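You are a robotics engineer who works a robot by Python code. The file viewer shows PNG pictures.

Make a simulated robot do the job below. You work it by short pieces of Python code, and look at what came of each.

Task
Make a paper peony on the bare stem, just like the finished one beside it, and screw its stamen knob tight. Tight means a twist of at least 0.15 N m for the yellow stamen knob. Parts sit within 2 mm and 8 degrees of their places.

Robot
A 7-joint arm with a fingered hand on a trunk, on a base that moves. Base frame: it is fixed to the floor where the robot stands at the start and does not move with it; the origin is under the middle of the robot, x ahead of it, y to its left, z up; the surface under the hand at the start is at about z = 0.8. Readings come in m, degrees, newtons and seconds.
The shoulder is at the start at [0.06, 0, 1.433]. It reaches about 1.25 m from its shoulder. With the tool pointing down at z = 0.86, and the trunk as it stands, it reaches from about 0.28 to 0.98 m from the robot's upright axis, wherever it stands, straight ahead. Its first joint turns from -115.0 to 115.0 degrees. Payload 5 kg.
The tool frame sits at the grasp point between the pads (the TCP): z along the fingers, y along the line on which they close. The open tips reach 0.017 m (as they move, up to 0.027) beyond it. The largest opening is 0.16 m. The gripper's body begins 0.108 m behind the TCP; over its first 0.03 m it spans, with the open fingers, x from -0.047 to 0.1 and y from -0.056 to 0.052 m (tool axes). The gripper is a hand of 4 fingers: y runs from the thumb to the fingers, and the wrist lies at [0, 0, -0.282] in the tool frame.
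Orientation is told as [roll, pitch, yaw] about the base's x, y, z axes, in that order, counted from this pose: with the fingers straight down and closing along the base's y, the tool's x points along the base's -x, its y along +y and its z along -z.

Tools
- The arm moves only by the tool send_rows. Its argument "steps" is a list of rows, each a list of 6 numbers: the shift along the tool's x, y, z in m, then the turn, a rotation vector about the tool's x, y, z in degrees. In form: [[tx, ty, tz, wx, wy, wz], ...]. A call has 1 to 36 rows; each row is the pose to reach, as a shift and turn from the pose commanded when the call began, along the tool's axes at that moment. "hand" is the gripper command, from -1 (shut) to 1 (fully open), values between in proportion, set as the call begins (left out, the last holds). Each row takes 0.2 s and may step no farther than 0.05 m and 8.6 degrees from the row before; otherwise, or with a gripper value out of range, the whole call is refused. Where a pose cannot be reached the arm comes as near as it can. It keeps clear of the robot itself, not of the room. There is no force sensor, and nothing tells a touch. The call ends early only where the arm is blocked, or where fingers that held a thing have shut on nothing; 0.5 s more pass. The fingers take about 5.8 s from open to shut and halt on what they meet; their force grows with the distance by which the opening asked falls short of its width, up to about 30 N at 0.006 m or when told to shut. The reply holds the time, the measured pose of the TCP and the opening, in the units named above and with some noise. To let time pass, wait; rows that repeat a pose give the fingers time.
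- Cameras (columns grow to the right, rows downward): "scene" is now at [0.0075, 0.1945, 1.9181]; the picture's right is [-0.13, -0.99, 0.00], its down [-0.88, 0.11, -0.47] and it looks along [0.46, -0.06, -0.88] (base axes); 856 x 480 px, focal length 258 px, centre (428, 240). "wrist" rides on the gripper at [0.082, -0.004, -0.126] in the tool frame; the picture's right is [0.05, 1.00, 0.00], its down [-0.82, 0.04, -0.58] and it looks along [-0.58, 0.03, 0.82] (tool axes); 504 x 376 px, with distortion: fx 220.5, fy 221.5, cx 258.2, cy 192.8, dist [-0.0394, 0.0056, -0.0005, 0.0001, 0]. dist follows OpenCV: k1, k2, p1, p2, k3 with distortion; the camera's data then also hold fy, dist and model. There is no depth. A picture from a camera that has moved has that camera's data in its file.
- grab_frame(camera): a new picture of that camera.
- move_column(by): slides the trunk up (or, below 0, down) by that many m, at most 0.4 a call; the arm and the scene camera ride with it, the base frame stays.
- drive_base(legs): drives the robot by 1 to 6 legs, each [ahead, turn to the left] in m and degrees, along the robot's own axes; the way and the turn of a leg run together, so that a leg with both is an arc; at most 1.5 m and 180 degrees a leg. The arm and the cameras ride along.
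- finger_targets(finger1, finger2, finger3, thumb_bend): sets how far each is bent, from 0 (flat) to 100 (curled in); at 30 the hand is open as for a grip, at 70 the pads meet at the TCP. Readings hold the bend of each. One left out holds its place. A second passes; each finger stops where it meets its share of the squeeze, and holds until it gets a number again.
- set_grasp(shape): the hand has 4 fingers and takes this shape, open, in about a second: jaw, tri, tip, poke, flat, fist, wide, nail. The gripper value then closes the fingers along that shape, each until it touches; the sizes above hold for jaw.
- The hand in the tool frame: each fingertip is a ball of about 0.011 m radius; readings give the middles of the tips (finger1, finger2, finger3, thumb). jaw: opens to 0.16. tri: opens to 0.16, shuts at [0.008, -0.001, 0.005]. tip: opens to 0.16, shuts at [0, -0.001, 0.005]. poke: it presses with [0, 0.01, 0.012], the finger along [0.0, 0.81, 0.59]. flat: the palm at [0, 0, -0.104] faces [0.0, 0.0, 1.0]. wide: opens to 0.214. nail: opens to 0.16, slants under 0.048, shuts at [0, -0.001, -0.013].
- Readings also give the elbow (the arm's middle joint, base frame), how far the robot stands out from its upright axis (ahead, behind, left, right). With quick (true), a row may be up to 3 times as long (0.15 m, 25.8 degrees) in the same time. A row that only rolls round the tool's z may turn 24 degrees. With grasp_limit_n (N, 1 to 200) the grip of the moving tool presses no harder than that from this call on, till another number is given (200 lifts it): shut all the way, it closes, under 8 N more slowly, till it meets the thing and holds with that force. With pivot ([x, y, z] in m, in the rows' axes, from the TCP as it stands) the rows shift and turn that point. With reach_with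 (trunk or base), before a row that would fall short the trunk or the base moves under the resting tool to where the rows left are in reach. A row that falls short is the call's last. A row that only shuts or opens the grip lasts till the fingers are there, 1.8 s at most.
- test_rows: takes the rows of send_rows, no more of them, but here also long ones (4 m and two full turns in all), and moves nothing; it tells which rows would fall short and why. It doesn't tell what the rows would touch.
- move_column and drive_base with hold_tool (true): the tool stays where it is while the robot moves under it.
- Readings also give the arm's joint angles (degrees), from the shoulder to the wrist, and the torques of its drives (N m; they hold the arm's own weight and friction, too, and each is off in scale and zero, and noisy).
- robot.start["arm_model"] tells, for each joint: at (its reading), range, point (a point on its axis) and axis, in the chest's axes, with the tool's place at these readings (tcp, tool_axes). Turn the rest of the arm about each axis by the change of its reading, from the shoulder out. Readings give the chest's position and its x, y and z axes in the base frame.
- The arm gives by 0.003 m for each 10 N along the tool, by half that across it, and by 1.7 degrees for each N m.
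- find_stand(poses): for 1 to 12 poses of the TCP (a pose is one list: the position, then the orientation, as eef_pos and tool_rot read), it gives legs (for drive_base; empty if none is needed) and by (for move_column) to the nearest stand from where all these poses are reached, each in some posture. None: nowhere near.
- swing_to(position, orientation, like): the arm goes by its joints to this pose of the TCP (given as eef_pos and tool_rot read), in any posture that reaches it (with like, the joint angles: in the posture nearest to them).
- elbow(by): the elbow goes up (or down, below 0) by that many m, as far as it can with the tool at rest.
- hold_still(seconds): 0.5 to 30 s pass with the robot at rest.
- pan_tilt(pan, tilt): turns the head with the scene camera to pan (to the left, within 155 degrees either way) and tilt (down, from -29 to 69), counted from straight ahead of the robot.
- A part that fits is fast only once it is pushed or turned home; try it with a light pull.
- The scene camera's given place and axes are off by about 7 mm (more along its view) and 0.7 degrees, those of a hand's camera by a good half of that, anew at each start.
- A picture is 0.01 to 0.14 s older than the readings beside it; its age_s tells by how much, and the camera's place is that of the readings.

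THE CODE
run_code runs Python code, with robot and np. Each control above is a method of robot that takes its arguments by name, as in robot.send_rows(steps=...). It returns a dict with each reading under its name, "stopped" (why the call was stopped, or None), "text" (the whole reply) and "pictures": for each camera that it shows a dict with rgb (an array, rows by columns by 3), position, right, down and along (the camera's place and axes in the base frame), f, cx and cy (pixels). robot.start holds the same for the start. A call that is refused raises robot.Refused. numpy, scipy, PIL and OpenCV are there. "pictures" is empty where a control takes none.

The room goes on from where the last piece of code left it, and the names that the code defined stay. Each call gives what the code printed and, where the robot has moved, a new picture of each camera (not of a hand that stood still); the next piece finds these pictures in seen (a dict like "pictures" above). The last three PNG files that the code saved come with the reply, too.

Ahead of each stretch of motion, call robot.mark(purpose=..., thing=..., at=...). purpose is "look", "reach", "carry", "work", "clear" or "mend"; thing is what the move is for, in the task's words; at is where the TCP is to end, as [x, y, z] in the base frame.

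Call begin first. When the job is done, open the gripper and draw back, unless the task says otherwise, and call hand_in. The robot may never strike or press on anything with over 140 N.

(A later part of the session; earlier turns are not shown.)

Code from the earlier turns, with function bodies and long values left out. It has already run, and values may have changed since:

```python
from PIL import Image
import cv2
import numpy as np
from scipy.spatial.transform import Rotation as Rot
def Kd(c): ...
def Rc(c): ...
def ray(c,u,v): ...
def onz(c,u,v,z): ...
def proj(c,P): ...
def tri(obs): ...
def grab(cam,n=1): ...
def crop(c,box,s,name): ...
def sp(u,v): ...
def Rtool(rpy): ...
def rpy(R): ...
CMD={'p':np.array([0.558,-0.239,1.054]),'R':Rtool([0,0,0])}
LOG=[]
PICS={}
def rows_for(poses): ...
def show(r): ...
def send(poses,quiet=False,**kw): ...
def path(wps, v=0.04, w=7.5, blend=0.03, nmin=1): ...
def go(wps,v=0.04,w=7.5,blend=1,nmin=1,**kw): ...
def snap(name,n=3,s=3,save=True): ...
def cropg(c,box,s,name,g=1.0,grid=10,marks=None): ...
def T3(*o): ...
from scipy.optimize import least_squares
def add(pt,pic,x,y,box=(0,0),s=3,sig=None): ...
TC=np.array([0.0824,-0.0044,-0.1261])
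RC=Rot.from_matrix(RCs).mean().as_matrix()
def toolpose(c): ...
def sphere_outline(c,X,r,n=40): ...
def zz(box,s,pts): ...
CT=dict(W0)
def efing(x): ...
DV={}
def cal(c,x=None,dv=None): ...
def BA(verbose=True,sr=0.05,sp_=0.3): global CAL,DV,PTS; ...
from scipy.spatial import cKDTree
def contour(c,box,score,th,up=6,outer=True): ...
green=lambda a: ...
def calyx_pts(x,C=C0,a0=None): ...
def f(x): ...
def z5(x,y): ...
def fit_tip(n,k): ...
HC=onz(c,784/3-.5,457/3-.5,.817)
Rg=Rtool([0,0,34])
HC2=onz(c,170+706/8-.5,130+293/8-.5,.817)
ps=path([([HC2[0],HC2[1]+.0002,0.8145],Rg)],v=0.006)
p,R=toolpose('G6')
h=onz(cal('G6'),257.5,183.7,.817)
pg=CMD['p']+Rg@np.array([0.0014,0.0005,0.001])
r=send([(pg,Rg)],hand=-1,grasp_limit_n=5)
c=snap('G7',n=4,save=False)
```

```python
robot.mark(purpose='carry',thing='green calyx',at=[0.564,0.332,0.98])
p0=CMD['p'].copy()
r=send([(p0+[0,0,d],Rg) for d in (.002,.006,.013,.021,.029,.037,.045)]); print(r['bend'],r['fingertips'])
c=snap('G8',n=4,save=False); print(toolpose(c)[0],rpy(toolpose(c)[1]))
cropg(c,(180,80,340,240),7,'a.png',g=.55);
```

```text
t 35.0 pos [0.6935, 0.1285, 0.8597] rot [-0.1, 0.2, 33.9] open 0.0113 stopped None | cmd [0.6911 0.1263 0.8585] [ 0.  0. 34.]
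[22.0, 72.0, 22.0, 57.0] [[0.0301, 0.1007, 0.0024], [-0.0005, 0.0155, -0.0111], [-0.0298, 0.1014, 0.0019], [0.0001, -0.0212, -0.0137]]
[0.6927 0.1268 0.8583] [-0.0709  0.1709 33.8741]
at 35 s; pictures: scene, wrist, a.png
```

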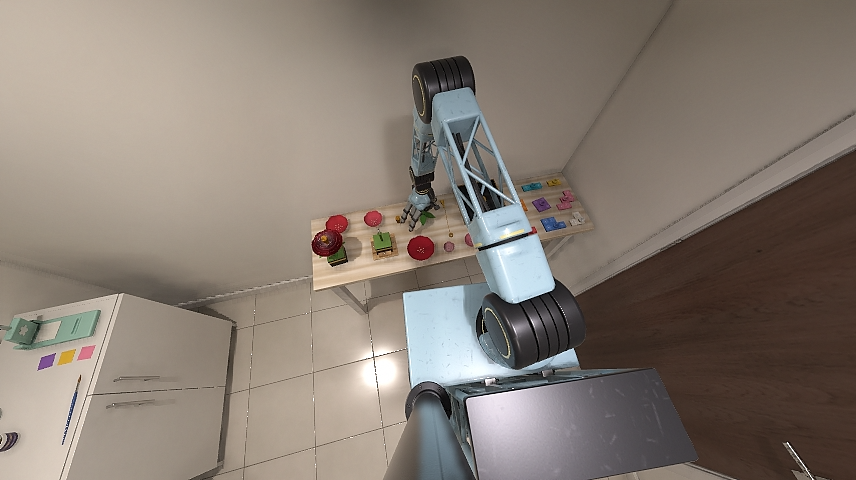

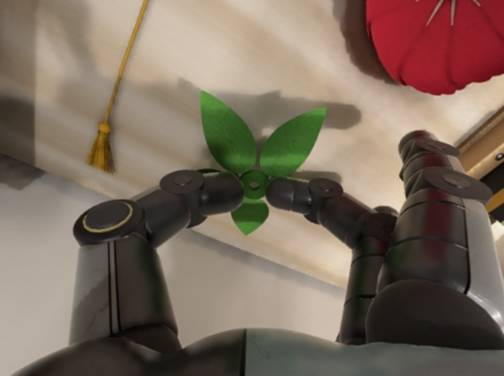

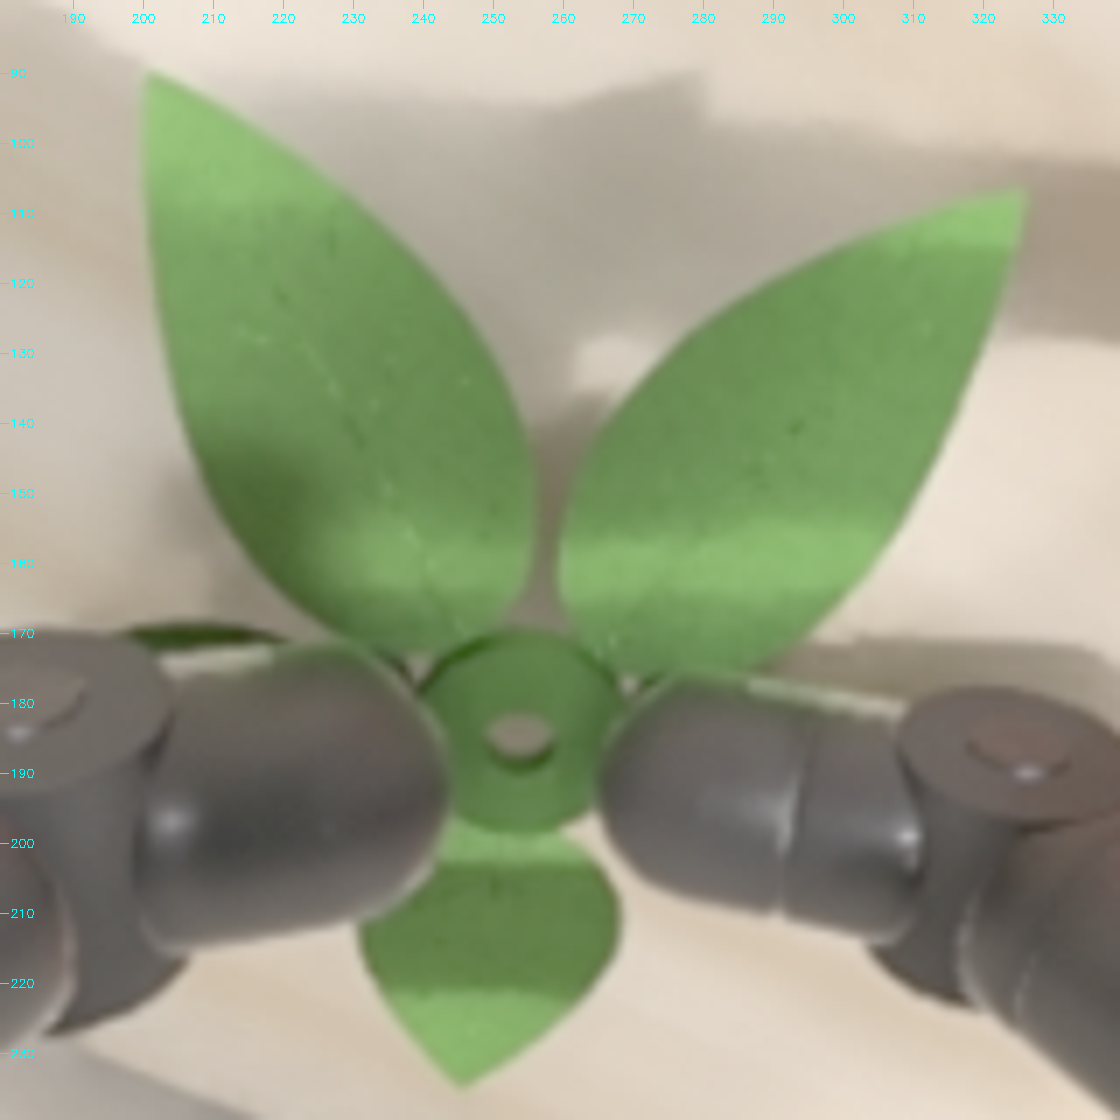

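```python
PIN=PTS['pin'].copy(); Rp=Rtool([0,0,66])
t=PIN-Rp@np.array([0.028,0.003,0.03])
r=go([([0.67,0.19,0.985],Rtool([0,0,48])),([0.62,0.28,1.005],Rtool([0,0,60])),(t,Rp)],v=0.025); print(r['bend'],r['fingertips'])
c=snap('P0',n=4); print(toolpose(c)[0],rpy(toolpose(c)[1]))
cropg(c,(180,80,340,240),7,'a.png',g=.6,marks=proj(cal('P0'),[PIN,PTS['collar']]));
```

```text
t 38.6 pos [0.577, 0.3579, 0.9998] rot [-0.2, 0.0, 66.1] open 0.0113 stopped None | cmd [0.5781 0.3561 0.9995] [ 0.  0. 66.]
[22.0, 72.0, 22.0, 57.0] [[0.0301, 0.1007, 0.0024], [-0.0005, 0.0155, -0.0111], [-0.0298, 0.1014, 0.0019], [0.0001, -0.0212, -0.0137]]
[0.5775 0.3573 0.9987] [-0.1409  0.1616 66.2179]
at 39 s; pictures: scene, wrist, P0.png, a.png
```

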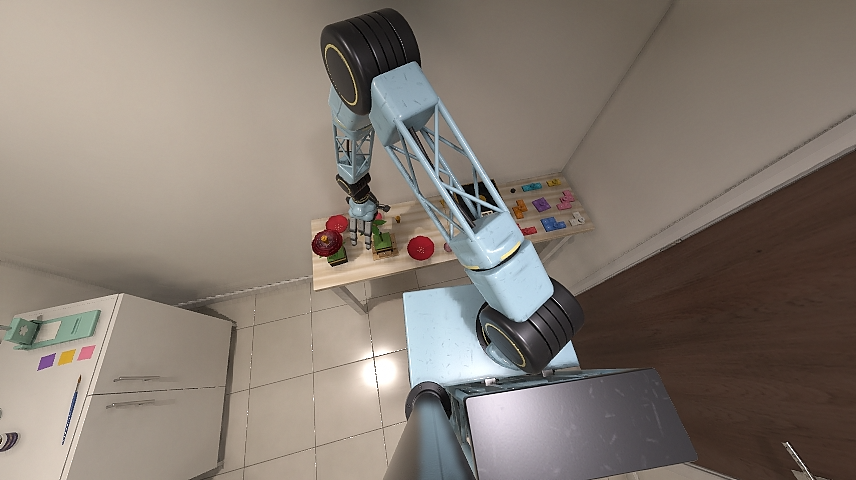

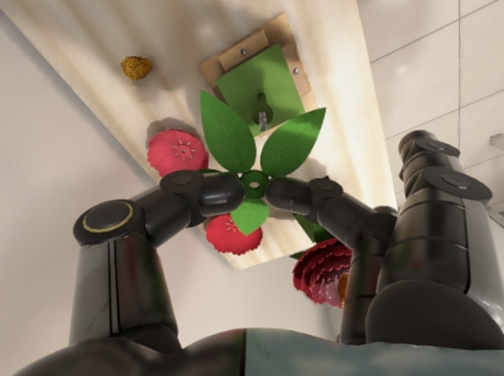

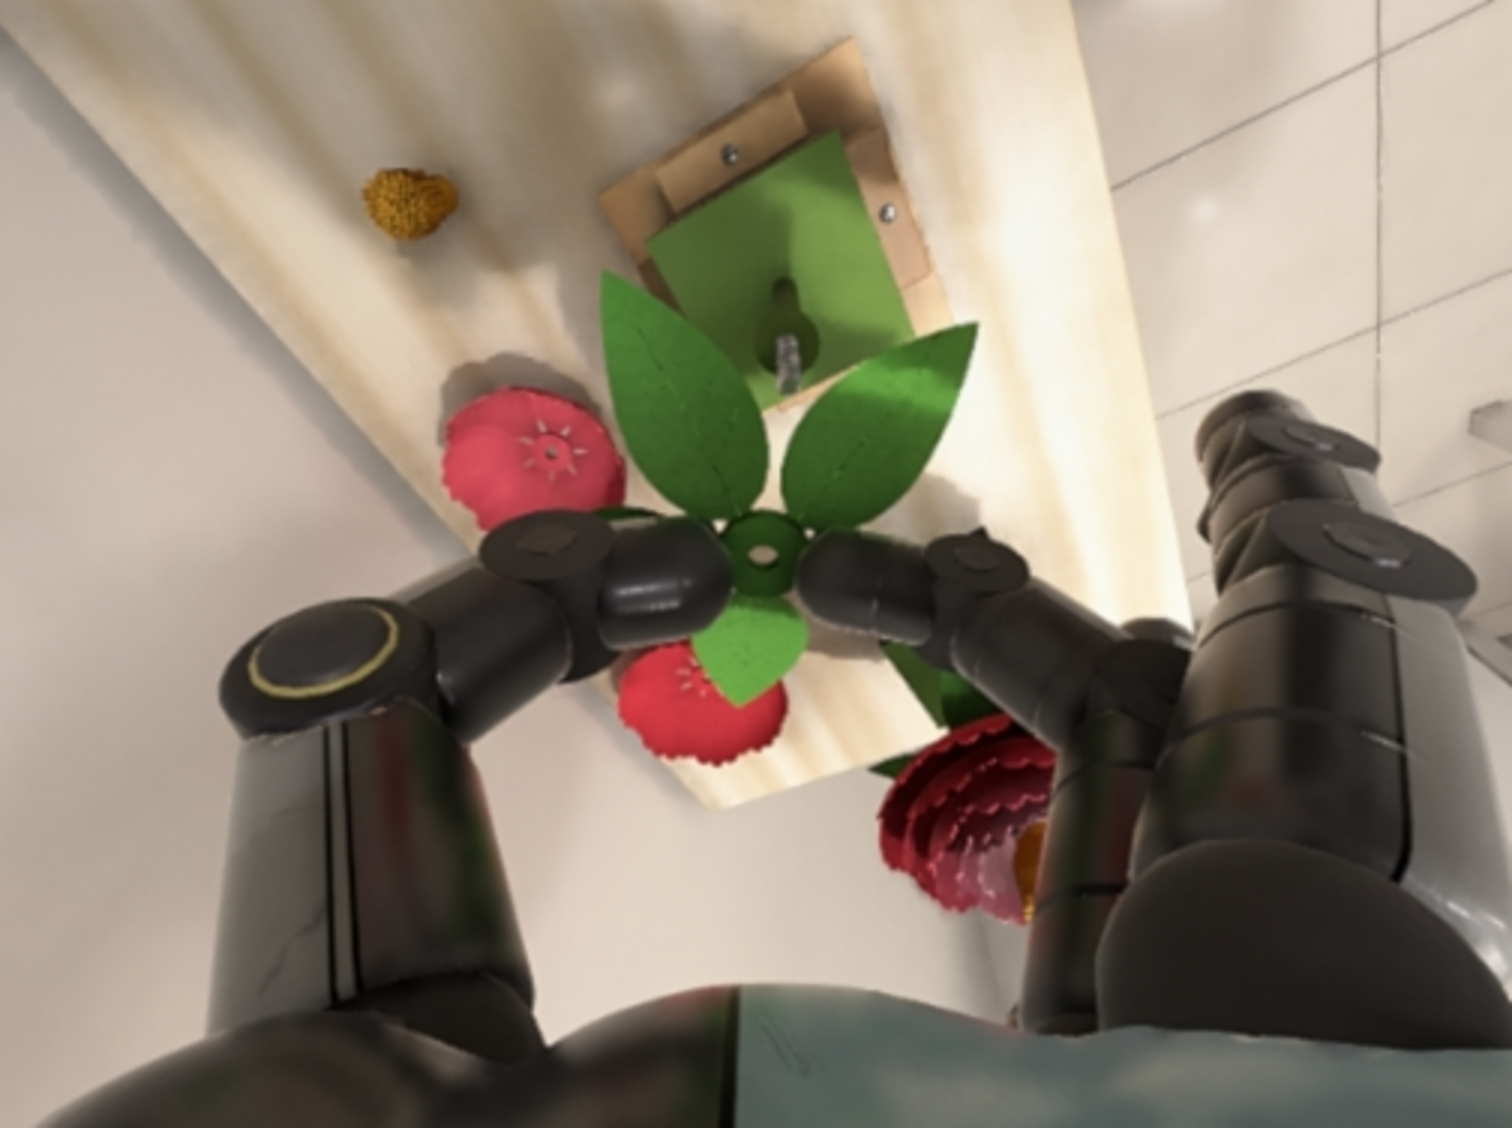

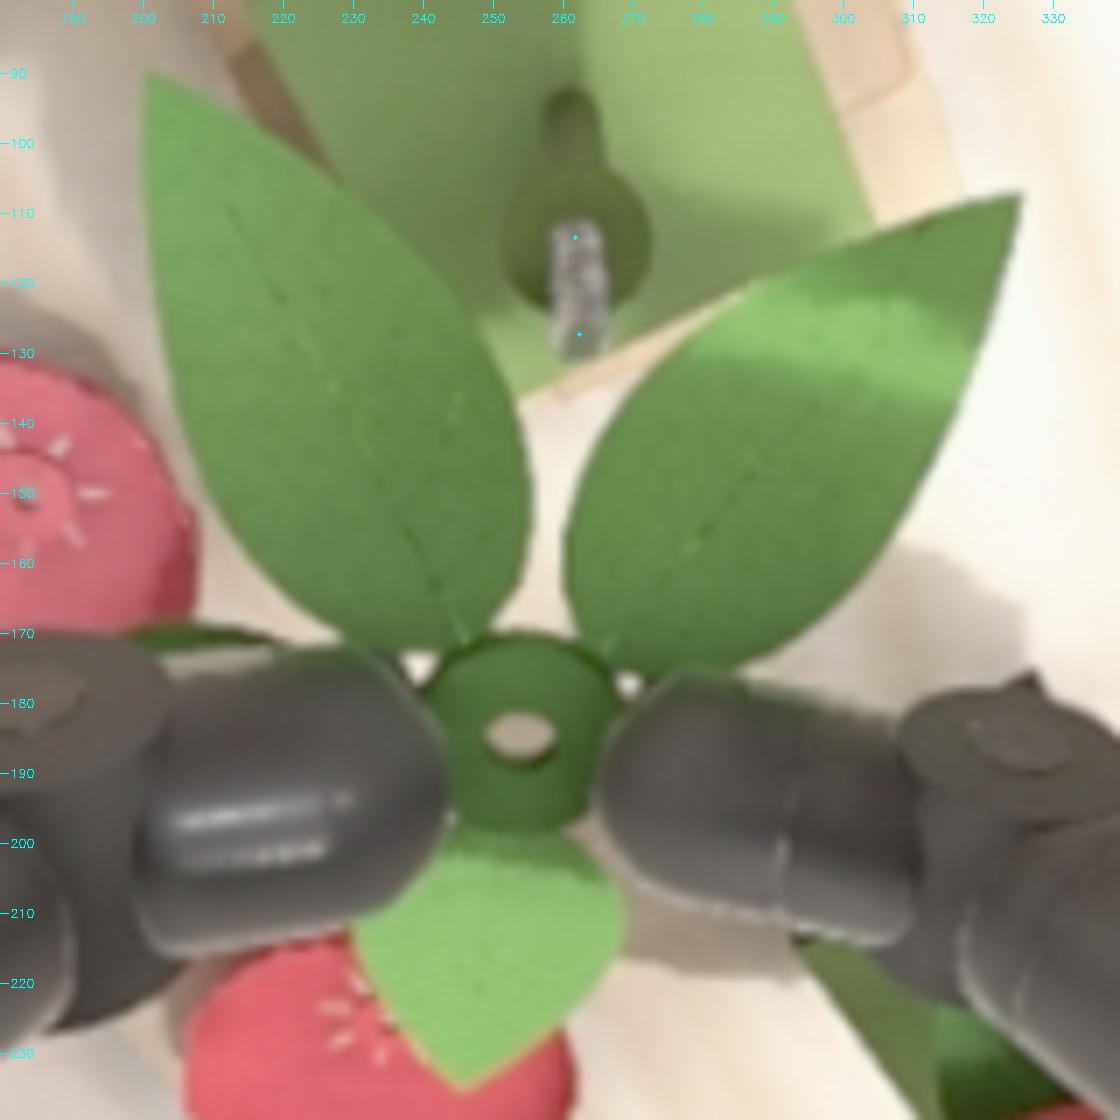

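```python
for n,q in dict(G0=(281,541),G2=(288,537),G3=(341,491),G4=(329,349),G5=(274,406),G6=(203,447)).items():
    print(n,proj(cal(PICS[n]),PTS['tas'])[0]-(np.array(q)/3-.5))
cropg(PICS['P0'],(195,10,320,140),9,'a.png',g=.7,marks=proj(cal('P0'),[PTS[k] for k in ('pin','collar','gnr','gfr','sn','sr')]));
```

```text
G0 [-0.893  -0.5815]
G2 [0.6993 0.1888]
G3 [-0.5794  0.5491]
G4 [1.4993 0.9934]
G5 [1.834  0.8423]
G6 [-0.2438 -1.5329]
at 39 s; pictures: a.png
```

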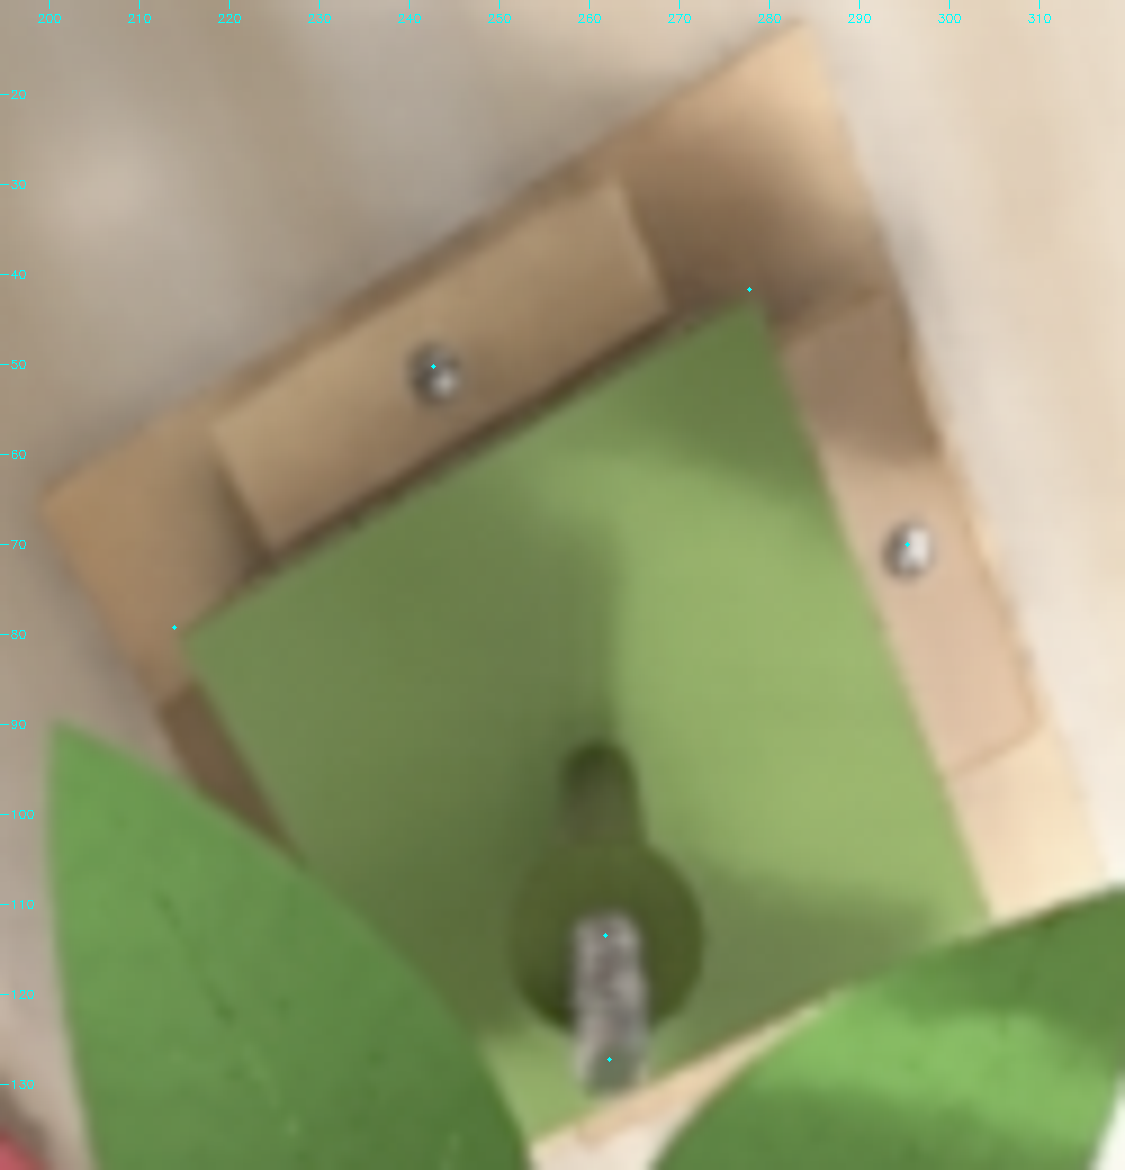

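```python
def ascmd(c):
    d=dict(c); p,R=c['cmd']; d['position']=p+R@TC; d['right'],d['down'],d['along']=(R@RC).T; return d
def mixed(c):
    d=dict(c); p,R=c['cmd']; _,R2=toolpose(c); d['position']=p+R2@TC; return d
for n,q in dict(L1=(627,479),L4=(56,339),L5=(394,436),G0=(281,541),G3=(341,491),G4=(329,349),G5=(274,406),G6=(203,447)).items():
    print(n,onz(cal(PICS[n]),*(np.array(q)/3-.5),.8052)[:2],onz(cal(ascmd(PICS[n])),*(np.array(q)/3-.5),.8052)[:2],onz(cal(mixed(PICS[n])),*(np.array(q)/3-.5),.8052)[:2])
for n,q in dict(G3=(799/3-.5,490/3-.5),G4=(784/3-.5,457/3-.5),G5=(170+706/8-.5,130+293/8-.5),G6=(257.5,183.7)).items():
    print(n,onz(cal(PICS[n]),*q,.817)[:2],onz(cal(ascmd(PICS[n])),*q,.817)[:2],onz(cal(mixed(PICS[n])),*q,.817)[:2])
E=np.array([np.r_[(toolpose(n)[0]-c['cmd'][0])*1000,Rot.from_matrix(toolpose(n)[1]@c['cmd'][1].T).as_rotvec(degrees=True)] for n,c in PICS.items() if 'cmd' in c]); print(E.round(2),E.mean(0),E.std(0))
E=np.array([(np.array(r['eef_pos'])-p)*1000 for p,R,r in LOG]); print(E.mean(0),E.std(0))
print(np.array([r['chest position'] for p,R,r in LOG]))
```

```text
L1 [0.7535 0.0097] [0.7528 0.0116] [0.7521 0.0108]
L4 [0.7533 0.0101] [0.7539 0.0093] [0.7543 0.0096]
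L5 [0.7524 0.0094] [0.7527 0.0097] [0.7524 0.0099]
G0 [0.7529 0.0108] [0.7524 0.0102] [0.752  0.0102]
G3 [0.7518 0.0105] [0.7528 0.0103] [0.7523 0.0103]
G4 [0.7526 0.0088] [0.7516 0.0107] [0.7516 0.0108]
G5 [0.7528 0.0087] [0.7514 0.0103] [0.7512 0.0102]
G6 [0.7537 0.0105] [0.7517 0.0096] [0.7517 0.0095]
G3 [0.6918 0.1276] [0.6923 0.1274] [0.6923 0.1275]
G4 [0.6923 0.1264] [0.6916 0.1276] [0.6916 0.1277]
G5 [0.6925 0.1265] [0.6917 0.1267] [0.6916 0.1267]
G6 [0.6932 0.1278] [0.6915 0.126 ] [0.6915 0.126 ]
[[ 1.43 -1.14 -0.1  -0.16  0.12 -0.08]
 [ 0.64  1.04 -0.68 -0.17  0.11  0.03]
 [ 1.21 -1.18  0.56 -0.21 -0.04 -0.05]
 [-0.05 -0.71 -1.33  0.06 -0.1   0.01]
 [-0.81 -0.01  1.18  0.12 -0.   -0.06]
 [-0.12  1.21  1.11  0.05  0.09 -0.14]
 [ 0.9   0.75  0.76  0.35  0.19 -0.07]
 [ 1.23 -0.98  1.23 -0.12  0.   -0.07]
 [-0.41  0.16 -0.08  0.04  0.16 -0.09]
 [ 0.32 -1.6   1.07  0.05 -0.02 -0.02]
 [ 0.18 -0.71  1.77 -0.12  0.19 -0.05]
 [ 1.18  1.38  0.9  -0.13  0.16 -0.04]
 [ 1.68  0.49  0.61 -0.15  0.14 -0.04]
 [ 1.67  0.48  0.6  -0.16  0.14 -0.04]
 [ 1.63  0.49 -0.15 -0.15  0.1  -0.13]
 [-0.52  1.26 -0.89 -0.2  -0.06  0.22]] [ 0.6347  0.0575  0.4106 -0.0561  0.074  -0.0384] [0.8194 0.9522 0.8372 0.148  0.0931 0.0786]
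[0.3678 0.9597 0.6036] [0.954  0.9043 1.0185]
[[ 0.0003  0.0006  1.4327]
 [ 0.0004  0.0014  1.4339]
 [ 0.0007  0.0014  1.4334]
 [ 0.0006  0.0014  1.4334]
 [ 0.0005  0.001   1.4337]
 [-0.0002 -0.0016  1.4321]
 [-0.0002 -0.0016  1.4321]
 [-0.0004 -0.0017  1.4321]
 [-0.0001 -0.0016  1.432 ]
 [-0.0002 -0.0017  1.432 ]
 [-0.0002 -0.0017  1.4321]
 [-0.0002 -0.0016  1.4321]
 [-0.0001 -0.0017  1.4321]
 [-0.0002 -0.0017  1.432 ]
 [-0.0003 -0.0003  1.4329]
 [-0.0001  0.0001  1.4334]]
at 39 s; pictures: none, as the robot has not moved
```

```python
RAW=dict(PICS)
OFF=np.array([0.0005,0.0003,0.0004])
def fuse(c):
    if 'cmd' not in c: return c
    d=dict(c); p,R=c['cmd']; p2,R2=toolpose(c); d['position']=(p+OFF+p2)/2+R2@TC; return d
for n in list(PICS): PICS[n]=fuse(RAW[n])
def snap(name,n=3,s=3,save=True):
    c=grab('wrist',n); c['cmd']=(CMD['p'].copy(),CMD['R'].copy()); RAW[name]=c; PICS[name]=fuse(c)
    if save: crop(c,(0,0,504,376),s,name+'.png')
    return PICS[name]
for k,q in dict(gnr=(758,300),gfr=(177,640),sr=(435,374),sn=(908,548),collar=(606,940),pin=(610,1061)).items(): add(k,'P0',*q,(195,10),9)
add('h3','P0',551,453);add('ktop','P0',394,203,sig=1)
add('tas','G4',329,349);add('sr','G4',1470,491,sig=1);add('ktop','G4',1066,711,sig=1)
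BA(False,sr=.07,sp_=.5); print(DV['P0'],{k:PTS[k] for k in ('pin','collar','gnr','hc','t0','ktop','h1','h2','h3','h4','h5')})
PIN=PTS['pin'].copy()
def locate(n,obs,box=(0,0),s=3,verbose=True):
    uv={k:(box[0]+q[0]/s-.5,box[1]+q[1]/s-.5) for k,q in obs.items()}
    def f(x): return np.r_[((proj(cal(n,None,x),[PTS[k] for k in uv])-list(uv.values()))/.3).ravel(),x[:3]/.07,x[3:]/.6]
    so=least_squares(f,np.zeros(6),loss='soft_l1'); DV[n]=so.x
    if verbose: print('dv',so.x,'res',(so.fun[:-6]*.3).round(1))
    return truepose(n)
def truepose(n):
    c=cal(n); t=cal(CT); R=Rc(c)@Rc(t).T; return c['position']-R@t['position'],R
def intool(u,v,z): return onz(cal(CT),u,v,z)
p,R=truepose('P0'); print('true-cmd',p-CMD['p'],rpy(R))
HOLE=intool(253.9,185.3,0.8140-PTS['hc'][2]); print(HOLE)
t=PIN-Rp@np.r_[HOLE[:2],0]+[0,0,0.0022]-(0.5*(p-CMD['p'])+0.5*OFF)
ps=path([(t+[0,0,0.008],Rp),(t,Rp)],v=[0.012,0.004]); r=send(ps+ps[-1:])
c=snap('P1',n=6,save=False); print(toolpose(c)[0],rpy(toolpose(c)[1]))
cropg(c,(190,30,330,205),7,'a.png',g=.6,marks=proj(cal('P1'),[PTS[k] for k in ('pin','collar','gnr','gfr','sn','sr')]));
cropg(c,(234,160,274,200),22,'b.png',g=.5);
```

```text
CAL [-0.1389 -0.1618  0.3979  1.3418  0.6252  0.1725] sd [0.0913 0.0741 0.0656 0.3899 0.3813 0.5919] cost 45.26774721835855 n 165
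[0.0283 0.0075 0.01   0.1512 0.0772 0.0047] {'pin': array([0.5644, 0.3322, 0.9688]), 'collar': array([0.5644, 0.3322, 0.9341]), 'gnr': array([0.5307, 0.2912, 0.8646]), 'hc': array([0.6953, 0.1225, 0.8162]), 't0': array([0.6298, 0.118 , 0.799 ]), 'ktop': array([0.6946, 0.2521, 0.8387]), 'h1': array([0.5244, 0.1586, 0.8033]), 'h2': array([0.7032, 0.5512, 0.8033]), 'h3': array([0.7117, 0.3739, 0.8033]), 'h4': array([ 0.533 , -0.0869,  0.8033]), 'h5': array([0.5125, 0.0257, 0.8035])}
true-cmd [-0.0002  0.0008 -0.0002] [-0.1304  0.1905 66.2139]
[-0.0004 -0.0022 -0.0022]
t 40.6 pos [0.562, 0.3331, 0.9714] rot [-0.2, 0.0, 66.1] open 0.0113 stopped None | cmd [0.562  0.3322 0.971 ] [ 0.  0. 66.]
[0.5618 0.3329 0.9714] [-0.1383  0.1101 66.0237]
at 41 s; pictures: scene, wrist, a.png, b.png
```

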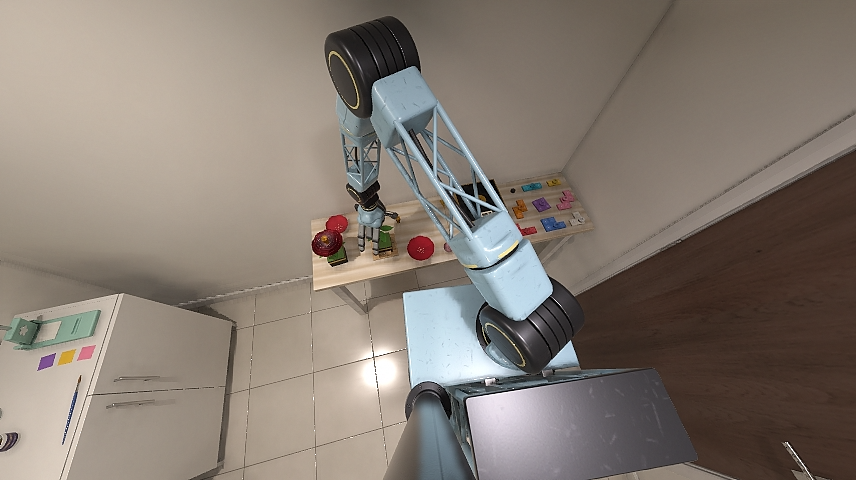

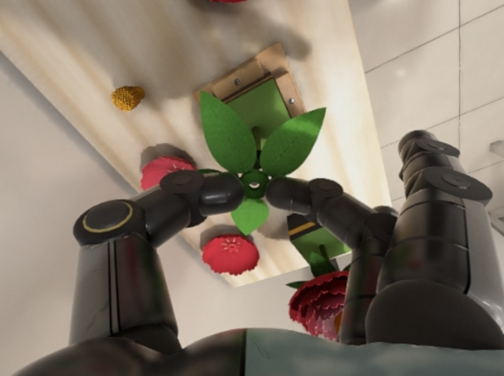

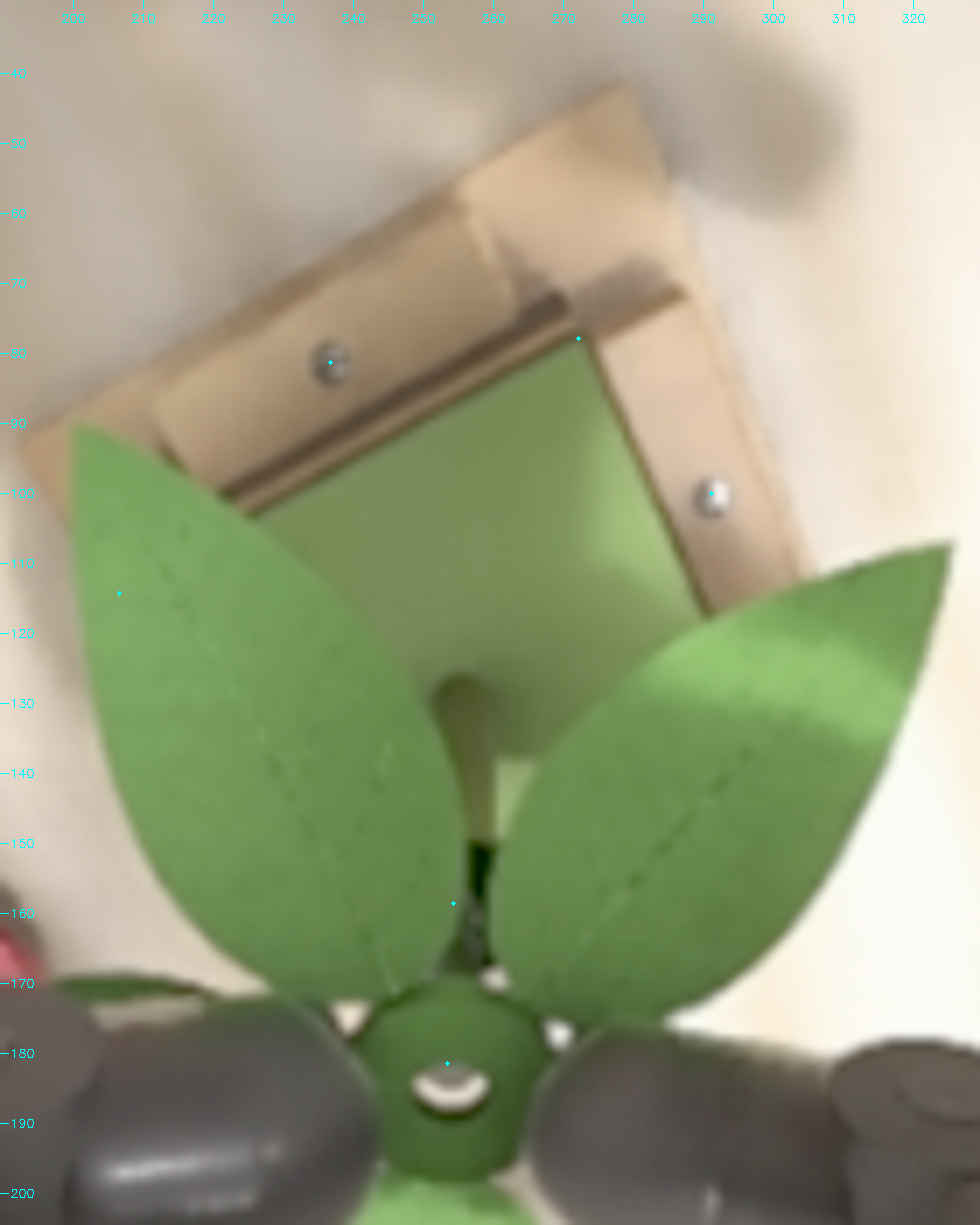

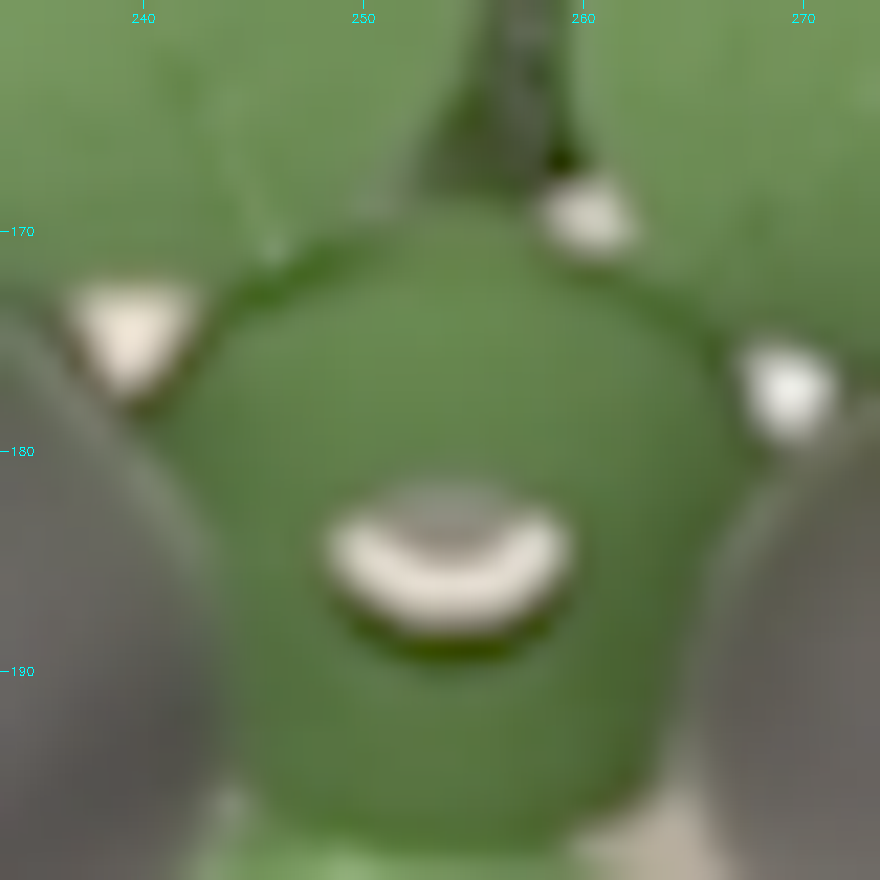

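```python
p,R=locate('P1',dict(gnr=(580,337),sr=(331,364),sn=(712,496)),(190,30),7); print(R.T@(PIN-p),HOLE)
p0=CMD['p'].copy()
r=send([(p0-[0,0,d],Rp) for d in (.0015,.003,.005,.008,.010)]); print(r['fingertips'],r['joint torques'])
c=snap('P2',n=4,save=False)
cropg(c,(190,70,330,240),6,'a.png',g=.6,marks=proj(cal('P2'),[PTS[k] for k in ('pin','collar','gnr','gfr','sn','sr')]));
```

```text
dv [ 0.0138 -0.0035 -0.0028 -0.1273 -0.071   0.0072] res [-0.1  0.3 -0.  -0.1  0.1 -0.2]
[-0.0005 -0.0025  0.0025] [-0.0004 -0.0022 -0.0022]
t 42.0 pos [0.5624, 0.334, 0.9608] rot [-0.2, 0.0, 66.1] open 0.0122 stopped None | cmd [0.562  0.3322 0.961 ] [ 0.  0. 66.]
[[0.0301, 0.1007, 0.0018], [0.0003, 0.016, -0.0109], [-0.0295, 0.1003, 0.0017], [0.0005, -0.0197, -0.0148]] [-1.09, -45.52, 3.32, -5.85, -0.49, 0.31, 0.28]
at 42 s; pictures: scene, wrist, a.png
```

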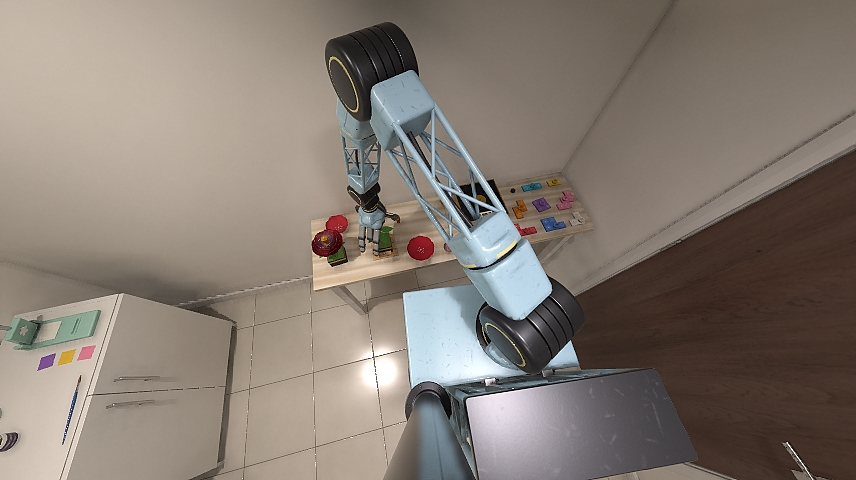

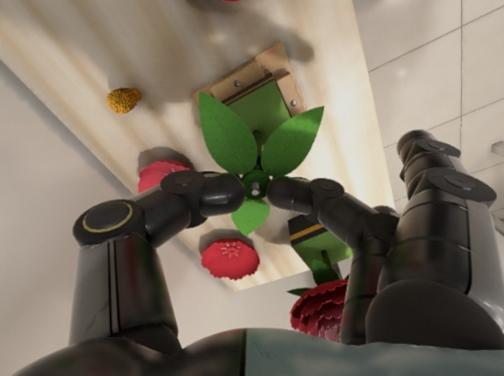

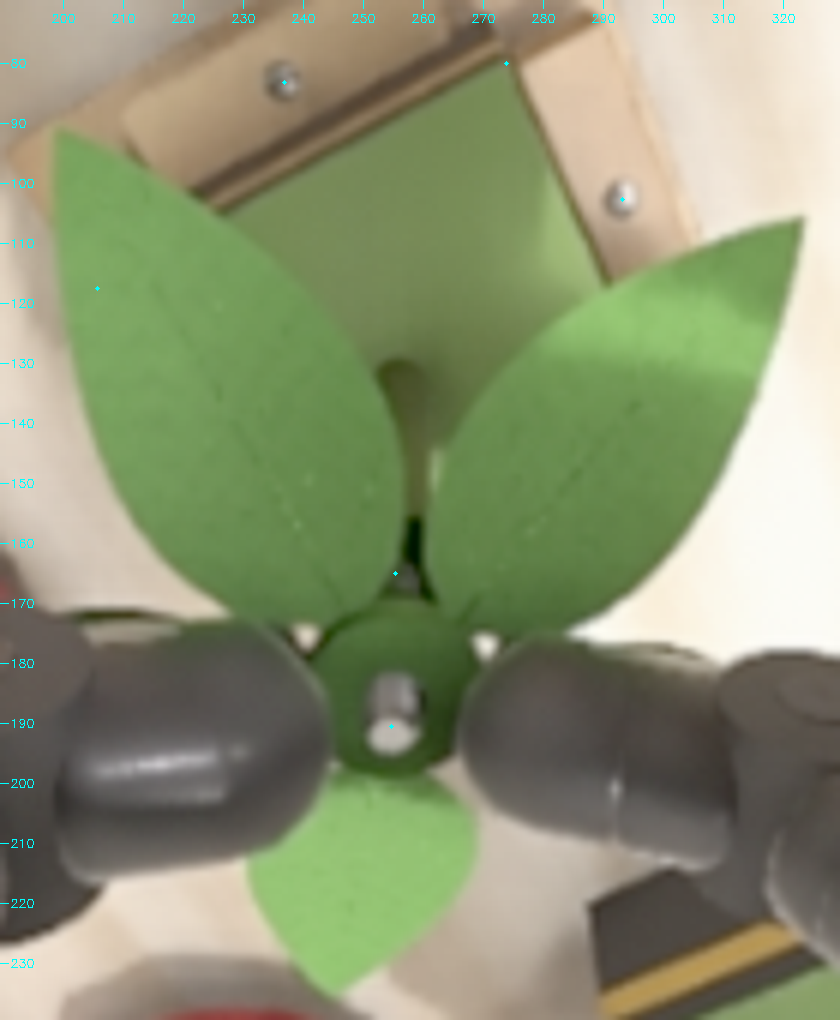

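```python
p0=CMD['p']+Rp@np.array([0,0.0004,0]); p0[2]=0.9352
r=go([(p0,Rp)],v=0.008); print(r['fingertips'],r['joint torques'])
c=snap('P3',n=4,save=False)
cropg(c,(190,70,330,240),6,'a.png',g=.6,marks=proj(cal('P3'),[PTS[k] for k in ('pin','collar','gnr','gfr','sn','sr')]));
robot.mark(purpose='clear',thing='green calyx',at=[0.562,0.332,1.0])
r=send([(p0,Rp)],hand=-0.6); print(r['fingertips'])
c=snap('P4',n=4,save=False)
cropg(c,(190,70,330,240),6,'b.png',g=.6,marks=proj(cal('P4'),[PTS[k] for k in ('pin','collar','gnr','gfr','sn','sr')]));
cropg(c,(270,190,370,345),7,'c.png',g=.6);
```

```text
t 43.3 pos [0.5615, 0.3333, 0.9361] rot [-0.2, -0.1, 66.1] open 0.0121 stopped None | cmd [0.5617 0.3324 0.9352] [ 0.  0. 66.]
[[0.0301, 0.1007, 0.0018], [0.0003, 0.016, -0.0109], [-0.0295, 0.1003, 0.0017], [0.0, -0.0205, -0.0143]] [-1.44, -42.78, 2.49, -4.5, -0.4, 0.84, 0.26]
t 45.0 pos [0.5627, 0.3336, 0.9346] rot [-0.2, 0.0, 66.1] open 0.0312 stopped None | cmd [0.5617 0.3324 0.9352] [ 0.  0. 66.]
[[0.0307, 0.125, -0.0155], [-0.001, 0.0264, -0.0118], [-0.0302, 0.1241, -0.015], [0.0, -0.0281, -0.0142]]
at 45 s; pictures: scene, wrist, a.png, b.png, c.png
```

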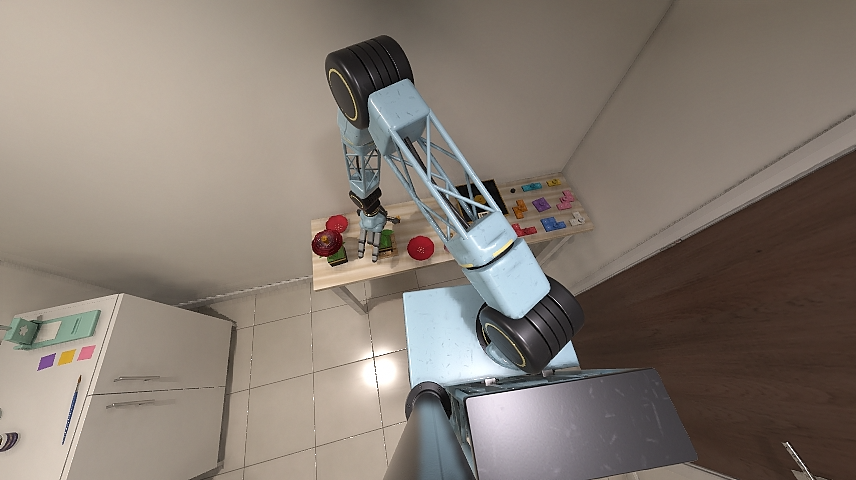

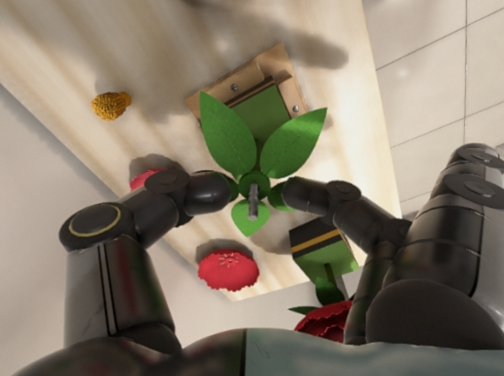

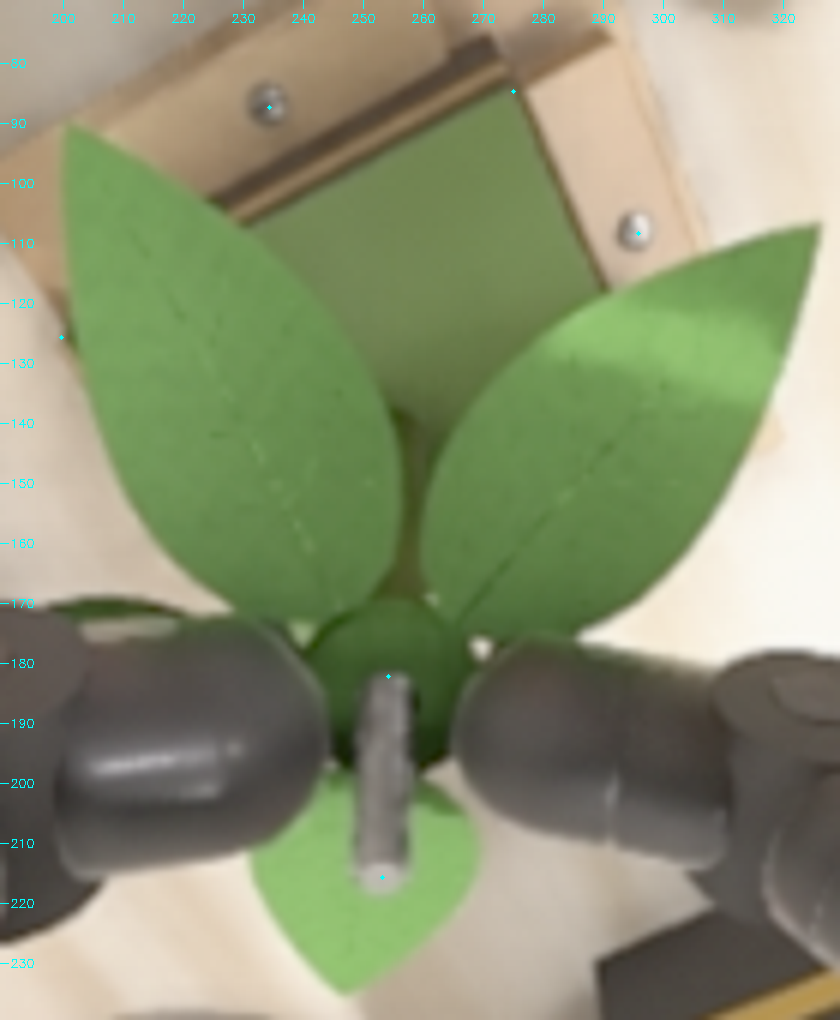

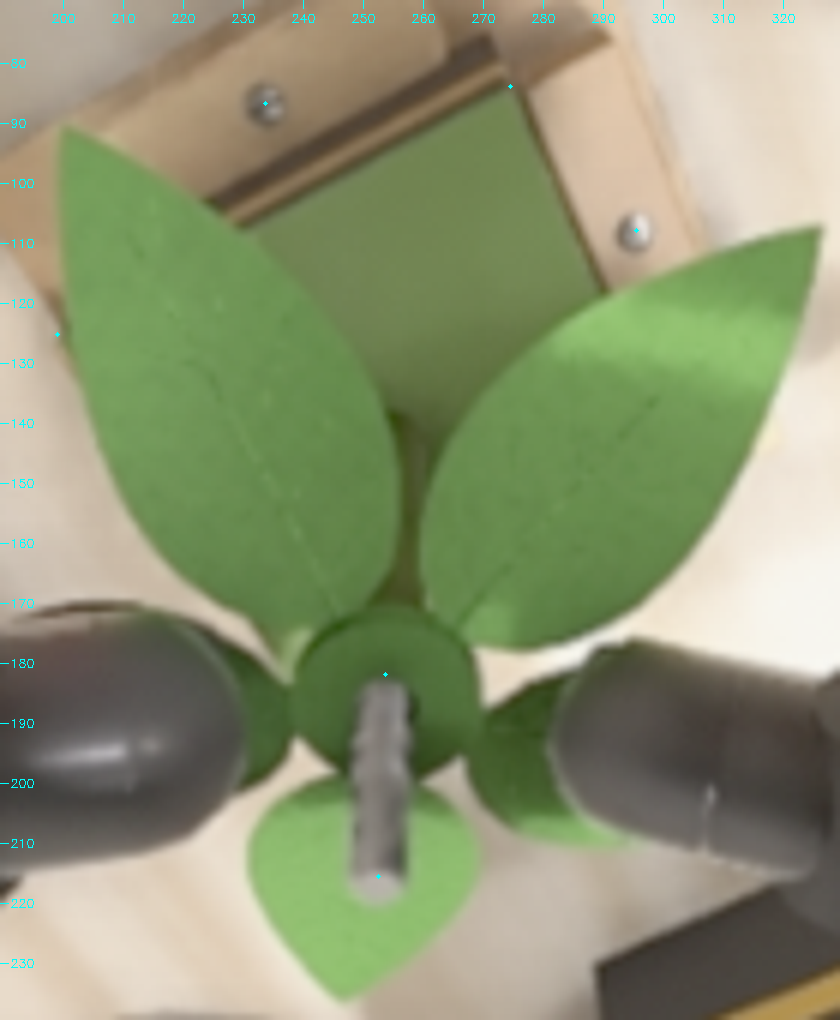

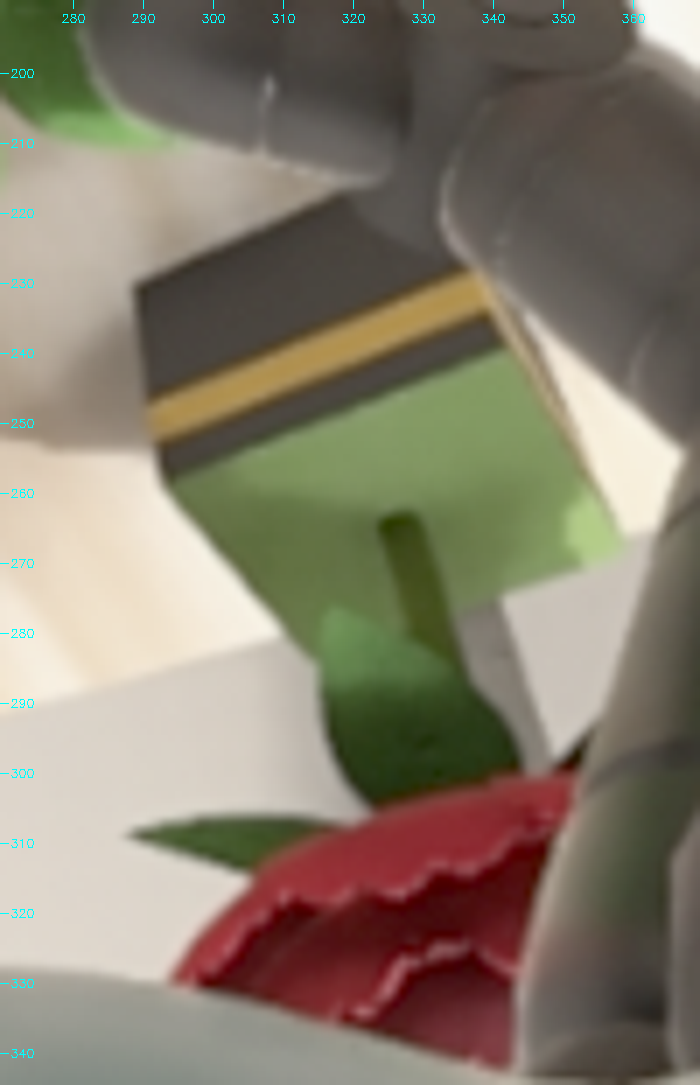

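```python
red=lambda a:(a[...,0]-a[...,1])/(a[...,1]+a[...,0]+20)
pink=lambda a:((a[...,0]+a[...,2])/2-a[...,1])/(a[...,1]+20)
def circ(C,r,z,n=360):
    t=np.linspace(0,2*np.pi,n,endpoint=False); return np.c_[C[0]+r*np.cos(t),C[1]+r*np.sin(t),np.full(n,z)]
views={1:['L1','L2','L4','G4','G5'],2:['L4','P1','P4','L3'],3:['L2','L4','L3','P0'],4:['W0','L1'],5:['W0','L1','L2']}
g={1:(.064,.82),2:(.054,.825),3:(.044,.83),4:(.033,.83),5:(.024,.83)}
CUP={};tiles=[]
for k,vs in views.items():
    C=PTS['h%d'%k]; cs={};bx={}
    for n in vs:
        q=proj(cal(n),np.vstack([circ(C,*g[k]),C])); b=(int(max(q[:,0].min()-10,0)),int(max(q[:,1].min()-10,0)),int(min(q[:,0].max()+10,504)),int(q[:,1].max()+10))
        cs[n]=contour(PICS[n],b,red if k<4 else pink,{1:.25,2:.23,3:.2,4:.16,5:.09}[k])[::6]; bx[n]=b
    def f(x): return np.concatenate([cKDTree(proj(cal(n),circ(C,x[0]/1000,.8+x[1]/1000,1500))).query(q)[0] for n,q in cs.items()])
    s=least_squares(f,[g[k][0]*1000,(g[k][1]-.8)*1000],loss='cauchy',diff_step=3e-3); print(k,C,s.x,np.median(s.fun)); CUP[k]=(s.x[0]/1000,s.x[1]/1000)
    for n in vs[:3]:
        im=cropg(PICS[n],bx[n],6,'t.jpg',g=.7,grid=0,marks=proj(cal(n),circ(C,s.x[0]/1000,.8+s.x[1]/1000,40))); sc=380/max(im.shape[:2]); im=cv2.resize(im,None,fx=sc,fy=sc); T=np.zeros((382,382,3),np.uint8);T[:im.shape[0],:im.shape[1]]=im;tiles.append(T)
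while len(tiles)%4: tiles.append(tiles[0]*0)
Image.fromarray(np.vstack([np.hstack(tiles[i:i+4]) for i in range(0,len(tiles),4)])).save('a.png')
```

```text
1 [0.5244 0.1586 0.8033] [65.3104 20.0138] 1.0322810063398367
2 [0.7032 0.5512 0.8033] [55.9296 26.1116] 0.948781224452835
3 [0.7117 0.3739 0.8033] [45.28   30.3313] 0.8545538524308403
4 [ 0.533  -0.0869  0.8033] [36.0051 29.5183] 0.6362405223817188
5 [0.5125 0.0257 0.8035] [27.3965 22.551 ] 1.247943484110232
at 45 s; pictures: a.png
```

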